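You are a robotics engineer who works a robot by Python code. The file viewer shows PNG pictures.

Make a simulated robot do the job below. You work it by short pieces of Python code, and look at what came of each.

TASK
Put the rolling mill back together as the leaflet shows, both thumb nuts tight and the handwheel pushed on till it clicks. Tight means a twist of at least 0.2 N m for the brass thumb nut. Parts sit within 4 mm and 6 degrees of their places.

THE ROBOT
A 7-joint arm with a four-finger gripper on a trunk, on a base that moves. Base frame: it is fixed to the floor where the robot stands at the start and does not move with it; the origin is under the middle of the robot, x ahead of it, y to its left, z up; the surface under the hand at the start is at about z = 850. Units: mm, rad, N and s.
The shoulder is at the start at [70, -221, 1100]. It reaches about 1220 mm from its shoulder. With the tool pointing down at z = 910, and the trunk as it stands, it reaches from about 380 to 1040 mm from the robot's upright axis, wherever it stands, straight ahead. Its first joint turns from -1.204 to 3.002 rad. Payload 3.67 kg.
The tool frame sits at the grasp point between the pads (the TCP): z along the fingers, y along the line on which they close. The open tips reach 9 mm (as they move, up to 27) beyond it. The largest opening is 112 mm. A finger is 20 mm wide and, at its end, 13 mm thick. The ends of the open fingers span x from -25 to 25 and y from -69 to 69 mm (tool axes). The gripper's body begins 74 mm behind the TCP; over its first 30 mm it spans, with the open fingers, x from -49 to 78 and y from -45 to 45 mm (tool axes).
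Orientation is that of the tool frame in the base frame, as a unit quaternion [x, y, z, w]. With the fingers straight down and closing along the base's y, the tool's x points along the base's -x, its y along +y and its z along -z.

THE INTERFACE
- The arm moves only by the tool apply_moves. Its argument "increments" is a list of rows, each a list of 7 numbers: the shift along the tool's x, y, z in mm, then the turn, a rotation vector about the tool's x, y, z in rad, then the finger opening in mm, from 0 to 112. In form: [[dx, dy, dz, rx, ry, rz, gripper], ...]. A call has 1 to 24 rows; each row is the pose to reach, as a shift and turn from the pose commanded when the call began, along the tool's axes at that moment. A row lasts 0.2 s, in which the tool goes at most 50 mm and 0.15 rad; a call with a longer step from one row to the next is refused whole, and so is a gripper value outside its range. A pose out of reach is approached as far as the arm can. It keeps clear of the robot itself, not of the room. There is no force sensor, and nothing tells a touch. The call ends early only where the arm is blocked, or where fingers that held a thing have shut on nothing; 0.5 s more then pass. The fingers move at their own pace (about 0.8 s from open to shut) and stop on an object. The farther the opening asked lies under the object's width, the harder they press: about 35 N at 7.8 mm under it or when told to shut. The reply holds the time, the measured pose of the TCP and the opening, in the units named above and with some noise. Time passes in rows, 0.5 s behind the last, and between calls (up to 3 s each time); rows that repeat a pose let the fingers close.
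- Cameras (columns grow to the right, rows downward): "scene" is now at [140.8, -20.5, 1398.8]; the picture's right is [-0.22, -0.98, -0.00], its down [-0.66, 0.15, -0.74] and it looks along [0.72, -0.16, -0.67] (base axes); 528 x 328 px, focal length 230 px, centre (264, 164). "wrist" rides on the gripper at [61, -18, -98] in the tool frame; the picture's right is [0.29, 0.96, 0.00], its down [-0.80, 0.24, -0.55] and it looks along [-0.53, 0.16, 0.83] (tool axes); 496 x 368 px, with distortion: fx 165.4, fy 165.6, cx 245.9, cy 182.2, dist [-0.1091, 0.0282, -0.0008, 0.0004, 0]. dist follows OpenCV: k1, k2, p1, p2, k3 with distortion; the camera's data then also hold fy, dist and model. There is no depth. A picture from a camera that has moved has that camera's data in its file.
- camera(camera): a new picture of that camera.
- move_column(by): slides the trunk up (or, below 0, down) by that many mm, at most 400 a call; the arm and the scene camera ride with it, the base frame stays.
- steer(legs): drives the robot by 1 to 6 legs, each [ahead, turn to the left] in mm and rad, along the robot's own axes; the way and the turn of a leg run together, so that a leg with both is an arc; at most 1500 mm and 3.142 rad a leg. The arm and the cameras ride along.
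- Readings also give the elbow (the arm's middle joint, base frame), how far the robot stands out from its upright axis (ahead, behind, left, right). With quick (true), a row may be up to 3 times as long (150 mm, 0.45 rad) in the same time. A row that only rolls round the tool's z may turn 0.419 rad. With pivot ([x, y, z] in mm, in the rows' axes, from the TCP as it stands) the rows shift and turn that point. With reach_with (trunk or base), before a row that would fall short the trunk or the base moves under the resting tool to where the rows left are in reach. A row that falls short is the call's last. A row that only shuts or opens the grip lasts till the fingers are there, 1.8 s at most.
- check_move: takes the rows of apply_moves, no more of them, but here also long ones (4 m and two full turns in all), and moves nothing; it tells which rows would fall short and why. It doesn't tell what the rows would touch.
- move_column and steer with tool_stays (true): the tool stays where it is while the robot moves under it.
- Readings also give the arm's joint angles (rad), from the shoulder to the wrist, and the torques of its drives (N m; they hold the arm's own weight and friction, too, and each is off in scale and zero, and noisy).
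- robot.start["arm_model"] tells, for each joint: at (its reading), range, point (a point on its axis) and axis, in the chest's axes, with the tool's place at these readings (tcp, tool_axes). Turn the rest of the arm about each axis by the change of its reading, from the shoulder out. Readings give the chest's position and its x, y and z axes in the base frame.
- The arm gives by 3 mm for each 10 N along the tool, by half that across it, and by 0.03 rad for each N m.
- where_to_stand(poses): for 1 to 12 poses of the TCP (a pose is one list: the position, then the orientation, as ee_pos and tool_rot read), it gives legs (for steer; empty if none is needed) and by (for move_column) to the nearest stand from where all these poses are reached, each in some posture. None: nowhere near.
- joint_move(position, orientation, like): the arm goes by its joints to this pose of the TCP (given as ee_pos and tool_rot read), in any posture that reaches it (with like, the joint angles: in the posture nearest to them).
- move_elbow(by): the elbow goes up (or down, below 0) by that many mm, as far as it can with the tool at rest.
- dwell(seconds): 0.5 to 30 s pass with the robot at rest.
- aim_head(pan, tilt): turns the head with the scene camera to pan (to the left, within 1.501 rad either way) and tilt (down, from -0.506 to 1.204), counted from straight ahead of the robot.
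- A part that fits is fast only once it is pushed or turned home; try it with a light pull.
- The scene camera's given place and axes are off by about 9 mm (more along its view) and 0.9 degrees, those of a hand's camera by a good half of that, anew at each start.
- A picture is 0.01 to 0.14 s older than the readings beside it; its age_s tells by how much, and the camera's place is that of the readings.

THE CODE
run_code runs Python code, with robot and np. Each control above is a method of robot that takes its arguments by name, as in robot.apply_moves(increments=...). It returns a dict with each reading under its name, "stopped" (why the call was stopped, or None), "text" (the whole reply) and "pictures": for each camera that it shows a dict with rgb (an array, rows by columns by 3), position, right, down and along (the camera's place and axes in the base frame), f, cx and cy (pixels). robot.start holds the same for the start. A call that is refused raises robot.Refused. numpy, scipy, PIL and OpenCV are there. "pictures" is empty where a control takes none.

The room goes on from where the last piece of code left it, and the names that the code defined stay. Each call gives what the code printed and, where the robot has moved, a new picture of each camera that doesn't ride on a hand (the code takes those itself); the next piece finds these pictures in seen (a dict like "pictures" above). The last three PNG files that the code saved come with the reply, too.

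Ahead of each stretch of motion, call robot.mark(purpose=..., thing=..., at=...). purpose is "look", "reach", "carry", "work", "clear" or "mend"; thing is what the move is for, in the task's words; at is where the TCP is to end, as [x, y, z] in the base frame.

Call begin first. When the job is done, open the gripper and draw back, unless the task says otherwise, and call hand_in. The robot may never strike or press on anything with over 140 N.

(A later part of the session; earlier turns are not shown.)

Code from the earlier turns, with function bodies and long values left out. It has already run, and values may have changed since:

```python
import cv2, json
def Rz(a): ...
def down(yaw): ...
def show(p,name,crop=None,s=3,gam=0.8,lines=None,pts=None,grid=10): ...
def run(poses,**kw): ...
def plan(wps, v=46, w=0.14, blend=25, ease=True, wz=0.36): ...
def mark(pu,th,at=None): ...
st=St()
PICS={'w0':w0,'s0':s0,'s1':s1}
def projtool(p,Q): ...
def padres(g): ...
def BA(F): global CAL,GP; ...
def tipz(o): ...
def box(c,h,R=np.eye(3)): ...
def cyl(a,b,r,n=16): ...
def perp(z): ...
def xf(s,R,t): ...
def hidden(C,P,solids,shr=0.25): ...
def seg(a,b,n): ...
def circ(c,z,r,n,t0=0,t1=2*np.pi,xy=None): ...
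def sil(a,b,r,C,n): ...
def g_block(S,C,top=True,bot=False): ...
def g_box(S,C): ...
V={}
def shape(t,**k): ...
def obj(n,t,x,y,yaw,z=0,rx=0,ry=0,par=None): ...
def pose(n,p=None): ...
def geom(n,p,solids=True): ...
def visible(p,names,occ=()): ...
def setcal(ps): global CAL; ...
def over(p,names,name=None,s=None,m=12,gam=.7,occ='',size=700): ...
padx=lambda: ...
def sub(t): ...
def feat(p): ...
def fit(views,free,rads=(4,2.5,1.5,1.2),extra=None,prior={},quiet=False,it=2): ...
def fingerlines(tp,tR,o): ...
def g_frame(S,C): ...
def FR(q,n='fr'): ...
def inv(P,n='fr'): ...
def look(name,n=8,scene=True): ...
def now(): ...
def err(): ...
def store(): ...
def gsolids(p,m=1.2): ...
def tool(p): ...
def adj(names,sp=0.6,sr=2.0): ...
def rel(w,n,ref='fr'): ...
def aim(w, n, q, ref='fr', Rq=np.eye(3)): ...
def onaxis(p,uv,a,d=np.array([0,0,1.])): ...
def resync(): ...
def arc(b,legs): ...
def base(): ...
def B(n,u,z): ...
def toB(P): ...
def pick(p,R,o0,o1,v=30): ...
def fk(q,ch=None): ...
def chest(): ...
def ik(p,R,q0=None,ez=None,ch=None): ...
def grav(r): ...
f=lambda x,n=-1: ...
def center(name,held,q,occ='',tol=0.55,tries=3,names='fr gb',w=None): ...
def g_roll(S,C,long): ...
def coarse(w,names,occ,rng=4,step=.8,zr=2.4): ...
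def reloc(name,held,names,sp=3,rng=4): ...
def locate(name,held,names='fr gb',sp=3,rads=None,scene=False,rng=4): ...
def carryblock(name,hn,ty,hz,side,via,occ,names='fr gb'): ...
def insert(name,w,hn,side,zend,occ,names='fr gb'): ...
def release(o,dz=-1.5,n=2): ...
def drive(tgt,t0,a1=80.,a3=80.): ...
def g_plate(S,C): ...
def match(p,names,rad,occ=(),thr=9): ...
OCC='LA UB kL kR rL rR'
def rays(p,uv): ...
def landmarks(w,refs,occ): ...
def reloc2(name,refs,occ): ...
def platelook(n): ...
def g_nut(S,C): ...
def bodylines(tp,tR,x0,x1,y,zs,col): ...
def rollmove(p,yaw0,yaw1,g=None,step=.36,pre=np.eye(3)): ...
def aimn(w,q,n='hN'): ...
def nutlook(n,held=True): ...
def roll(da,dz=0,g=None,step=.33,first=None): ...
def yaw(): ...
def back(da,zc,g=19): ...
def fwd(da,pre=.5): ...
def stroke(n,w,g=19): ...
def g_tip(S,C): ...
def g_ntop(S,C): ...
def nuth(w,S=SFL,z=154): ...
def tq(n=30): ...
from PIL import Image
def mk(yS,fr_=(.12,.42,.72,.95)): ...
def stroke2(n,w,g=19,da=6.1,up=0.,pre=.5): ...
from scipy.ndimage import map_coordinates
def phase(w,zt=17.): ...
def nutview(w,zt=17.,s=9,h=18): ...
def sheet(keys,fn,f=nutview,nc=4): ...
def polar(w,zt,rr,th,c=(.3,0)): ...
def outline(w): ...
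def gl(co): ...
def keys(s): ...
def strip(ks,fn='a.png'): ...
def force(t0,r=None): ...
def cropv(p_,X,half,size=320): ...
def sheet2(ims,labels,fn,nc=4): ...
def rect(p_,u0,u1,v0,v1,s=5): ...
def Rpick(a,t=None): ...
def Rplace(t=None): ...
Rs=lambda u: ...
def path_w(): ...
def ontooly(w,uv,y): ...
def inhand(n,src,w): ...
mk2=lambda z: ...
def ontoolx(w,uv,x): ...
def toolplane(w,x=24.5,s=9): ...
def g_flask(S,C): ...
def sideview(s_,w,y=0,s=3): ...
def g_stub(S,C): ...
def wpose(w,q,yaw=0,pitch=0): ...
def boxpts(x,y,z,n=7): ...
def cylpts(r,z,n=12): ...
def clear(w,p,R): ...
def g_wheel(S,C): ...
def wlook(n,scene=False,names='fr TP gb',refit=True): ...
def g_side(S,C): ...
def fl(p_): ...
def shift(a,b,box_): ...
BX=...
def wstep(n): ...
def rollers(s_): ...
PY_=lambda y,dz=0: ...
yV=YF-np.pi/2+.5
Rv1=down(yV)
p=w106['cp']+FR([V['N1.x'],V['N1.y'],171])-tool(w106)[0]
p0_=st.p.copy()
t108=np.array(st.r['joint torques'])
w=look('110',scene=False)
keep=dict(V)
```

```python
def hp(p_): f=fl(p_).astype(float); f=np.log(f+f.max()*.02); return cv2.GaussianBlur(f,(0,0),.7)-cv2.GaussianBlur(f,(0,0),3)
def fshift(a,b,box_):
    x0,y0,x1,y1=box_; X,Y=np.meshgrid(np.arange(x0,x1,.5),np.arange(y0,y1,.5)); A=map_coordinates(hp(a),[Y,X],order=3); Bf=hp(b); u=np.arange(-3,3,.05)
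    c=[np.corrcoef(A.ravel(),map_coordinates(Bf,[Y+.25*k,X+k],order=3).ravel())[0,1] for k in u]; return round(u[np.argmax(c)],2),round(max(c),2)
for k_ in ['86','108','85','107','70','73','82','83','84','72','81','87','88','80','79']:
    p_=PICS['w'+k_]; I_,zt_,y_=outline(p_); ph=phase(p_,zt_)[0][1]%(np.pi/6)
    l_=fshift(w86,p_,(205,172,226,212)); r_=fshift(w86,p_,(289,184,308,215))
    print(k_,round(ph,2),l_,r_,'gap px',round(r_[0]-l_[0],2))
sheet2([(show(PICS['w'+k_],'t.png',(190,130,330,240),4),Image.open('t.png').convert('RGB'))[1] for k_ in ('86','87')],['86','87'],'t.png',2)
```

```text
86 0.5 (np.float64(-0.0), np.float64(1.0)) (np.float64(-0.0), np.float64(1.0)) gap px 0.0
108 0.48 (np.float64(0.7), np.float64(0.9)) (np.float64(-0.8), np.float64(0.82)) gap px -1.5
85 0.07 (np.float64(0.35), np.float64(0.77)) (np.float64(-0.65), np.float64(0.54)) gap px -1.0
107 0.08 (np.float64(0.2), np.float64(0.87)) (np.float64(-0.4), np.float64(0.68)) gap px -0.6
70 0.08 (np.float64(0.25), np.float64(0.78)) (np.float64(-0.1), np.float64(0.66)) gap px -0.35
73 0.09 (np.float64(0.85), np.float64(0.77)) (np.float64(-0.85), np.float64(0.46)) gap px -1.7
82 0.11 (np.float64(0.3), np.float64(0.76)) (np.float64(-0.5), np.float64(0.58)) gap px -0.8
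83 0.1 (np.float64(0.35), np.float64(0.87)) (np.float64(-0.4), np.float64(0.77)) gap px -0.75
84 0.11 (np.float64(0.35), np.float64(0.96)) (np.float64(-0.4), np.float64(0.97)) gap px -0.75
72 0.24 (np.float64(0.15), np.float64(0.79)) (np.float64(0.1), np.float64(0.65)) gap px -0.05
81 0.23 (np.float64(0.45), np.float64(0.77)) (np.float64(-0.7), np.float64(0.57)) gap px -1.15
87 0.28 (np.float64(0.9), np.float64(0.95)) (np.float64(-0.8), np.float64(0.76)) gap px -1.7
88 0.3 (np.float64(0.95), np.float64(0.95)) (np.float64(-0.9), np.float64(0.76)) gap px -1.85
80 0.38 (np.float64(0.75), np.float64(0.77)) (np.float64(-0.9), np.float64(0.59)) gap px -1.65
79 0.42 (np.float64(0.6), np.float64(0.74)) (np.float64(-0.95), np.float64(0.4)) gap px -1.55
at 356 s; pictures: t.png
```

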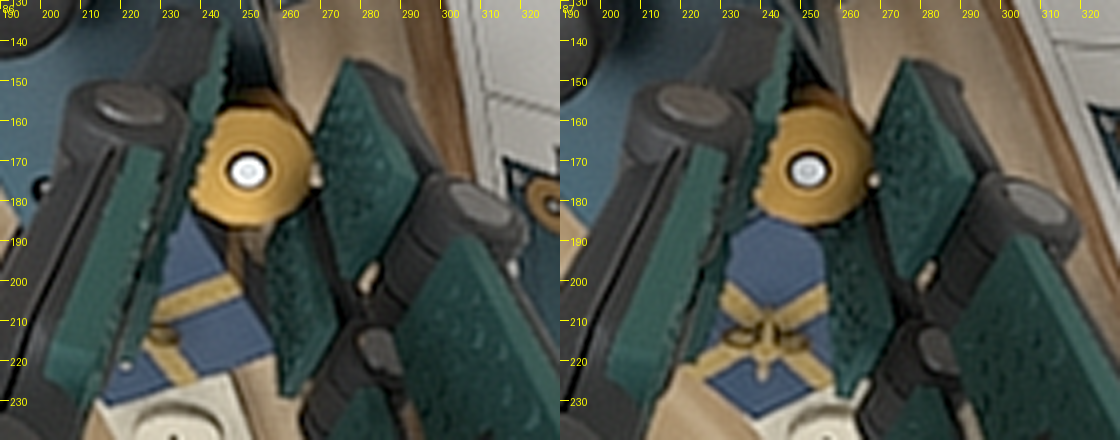

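```python
pe=FR([-150,-10,290]); mark('clear','brass thumb nut',pe)
y1=yV-.68
run([(st.p,st.R,34),(st.p+[0,0,8],st.R,34),(st.p+[0,0,26],down(y1+.1),36)])
run(plan([(FR([-60,38,255]),down(y1+.5),70),(pe,down(y1+1.15),100)]))
w=look('111'); reloc('111',OCC+' N1 N2s','fr TP'); show(w,'b.png',None,2); show(s111,'c.png',(0,150,260,328),5)
V['WA.x'],V['WA.y'],V['WA.z'],V['WA.yaw'],V['WA.rx'],V['WA.ry']=.6,-72,52.5,0,0,0
fit([(w,'WF','fr TP N2s')],'WA:x,y,yaw,rx',rads=(2,1.5,1.2)); over(w,'WF fr TP N1 N2s','a.png',size=1100,occ=OCC)
print(rollers(s111))
```

```text
t 357.5 pos [ 859.    54.6 1062. ] err [-0.1   2.51 -1.31] rerr(mrad) [ 0.49  2.79 -4.7 ] open 37.0 stopped None
   q [ 2.39 -0.12  1.02  1.56 -0.63 -1.13  2.7 ] tau [45.56 12.63 11.46 -4.61 -0.12  0.46  0.26]
t 359.8 pos [ 720.9   26.  1138.7] err [ 0.34  0.17 -1.26] rerr(mrad) [ 3.63 -1.68 -0.25] open 99.9 stopped None
   q [ 2.4   0.14  1.3   1.87 -0.79 -1.27  1.92] tau [40.39  6.32 14.11 -4.28 -0.04  0.36  0.22]
look 111 tool [ 719.45   26.92 1139.56] err [-1.11  1.08 -0.4 ] rerr [ 4.22 -3.92  0.42]
n 207 med 0.28
aw111.0 2.47(0.55)  aw111.1 -0.47(0.50)  aw111.2 -2.98(0.44)  aw111.3 -0.03(1.71)  aw111.4 -2.56(1.92)  aw111.5 -0.18(2.23)
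n 128 med 0.249
WA.x 3.98(0.28)  WA.y -70.93(0.22)  WA.yaw 4.88(7.70)  WA.rx -0.38(5.94)
({'lowgroove': -1.0, 'upgroove': 0.23, 'lowend': -1.35, 'upend': -0.23, 'lowgear': -1.48, 'upgear': -0.21}, np.float64(1.16), array([-0.25,  0.32]))
at 360 s; pictures: scene, b.png, c.png, a.png
```

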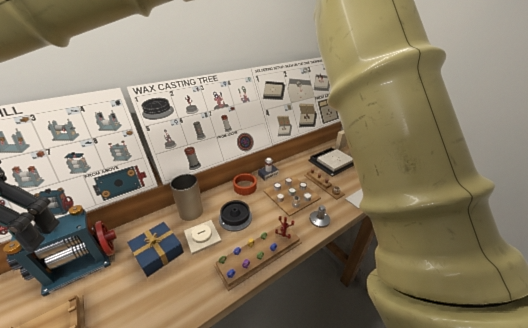

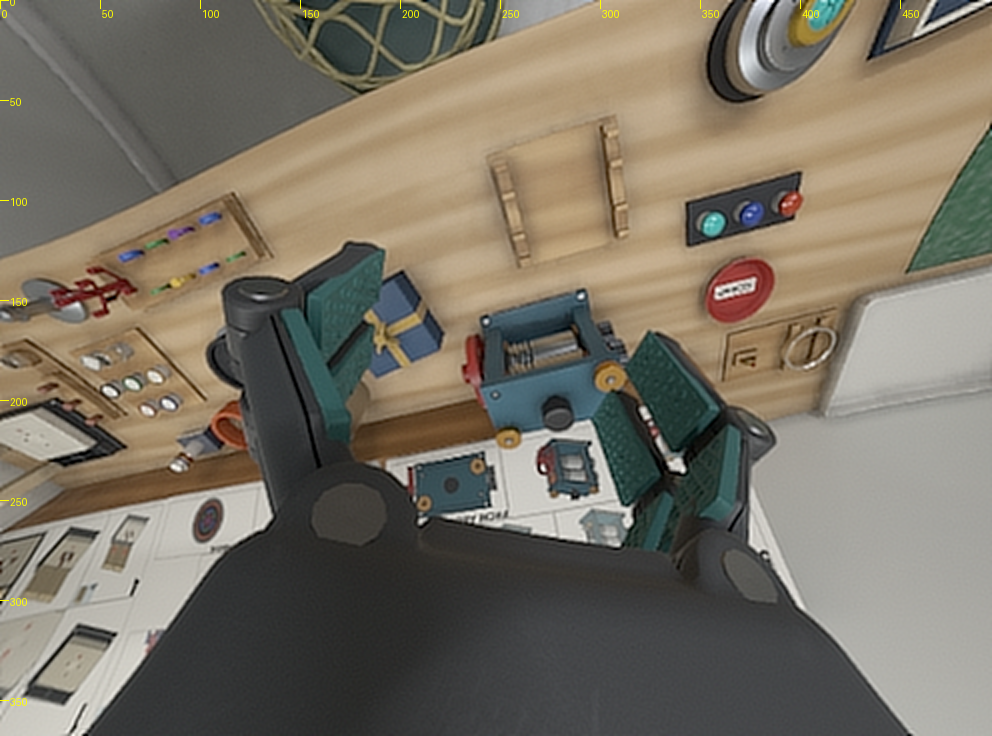

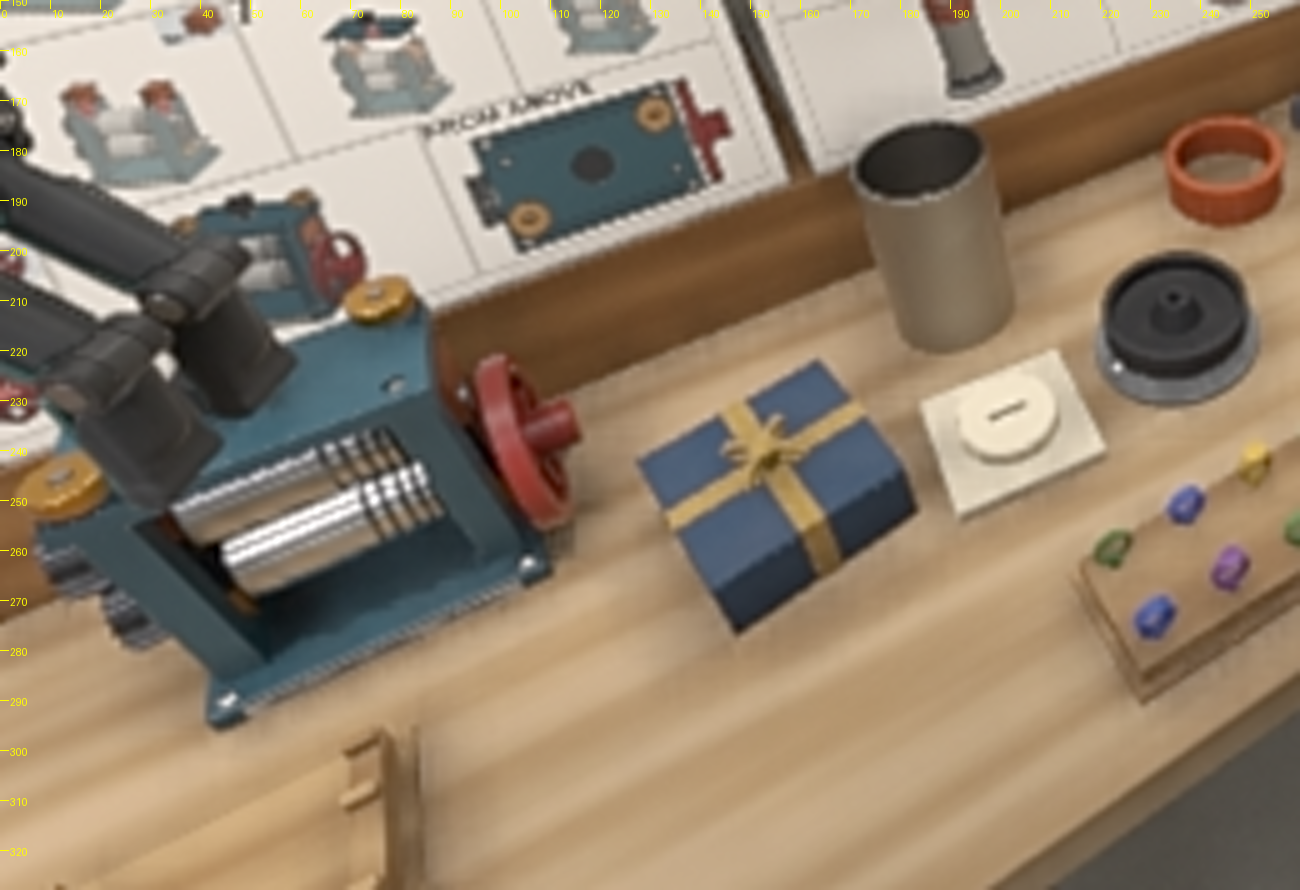

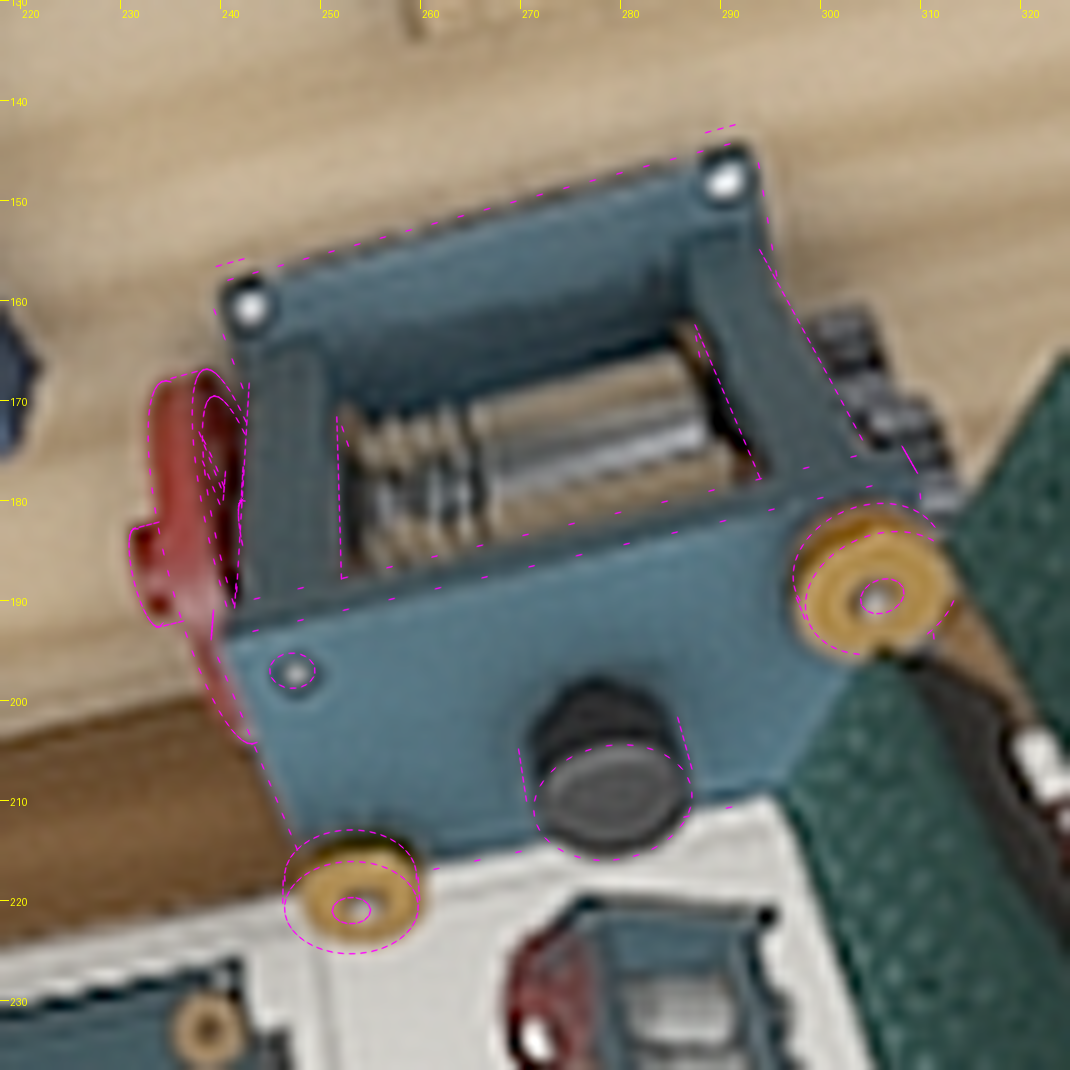

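```python
for nm_,bx_ in dict(rim=(94,222,101,244),rimlow=(103,247,112,257),groove=BX['lowgroove'],bolt=(41,284,52,296),nut2=(67,204,85,216)).items(): print(nm_,shift(s105,s111,bx_))
for nm_,bx_ in dict(flask=(168,172,200,192),ring=(230,170,258,196),tile=(183,220,222,254)).items(): print(nm_,shift(s92,s111,bx_))
fit([(w111,'gb2')],'gb2',rads=(3,2,1.5)); print(inv(pose('gb2')[0])-inv(pose('gb')[0]),V['gb2.yaw']-V['gb.yaw'])
```

```text
rim [0.04 0.33]
rimlow [-0.01  0.33]
groove [0.11 0.36]
bolt [0.36 0.17]
nut2 [0.15 0.34]
flask [-0.08  0.04]
ring [-0.16  0.04]
tile [-0.12  0.01]
n 64 med 0.243
gb2.x 749.97(0.26)  gb2.y -154.34(0.23)  gb2.yaw -107.76(5.22)
[-5.04 -0.55  0.  ] 25.95549973144415
at 360 s; pictures: none, as the robot has not moved
```

Request:
hand_in()

```text
Handed in.
```

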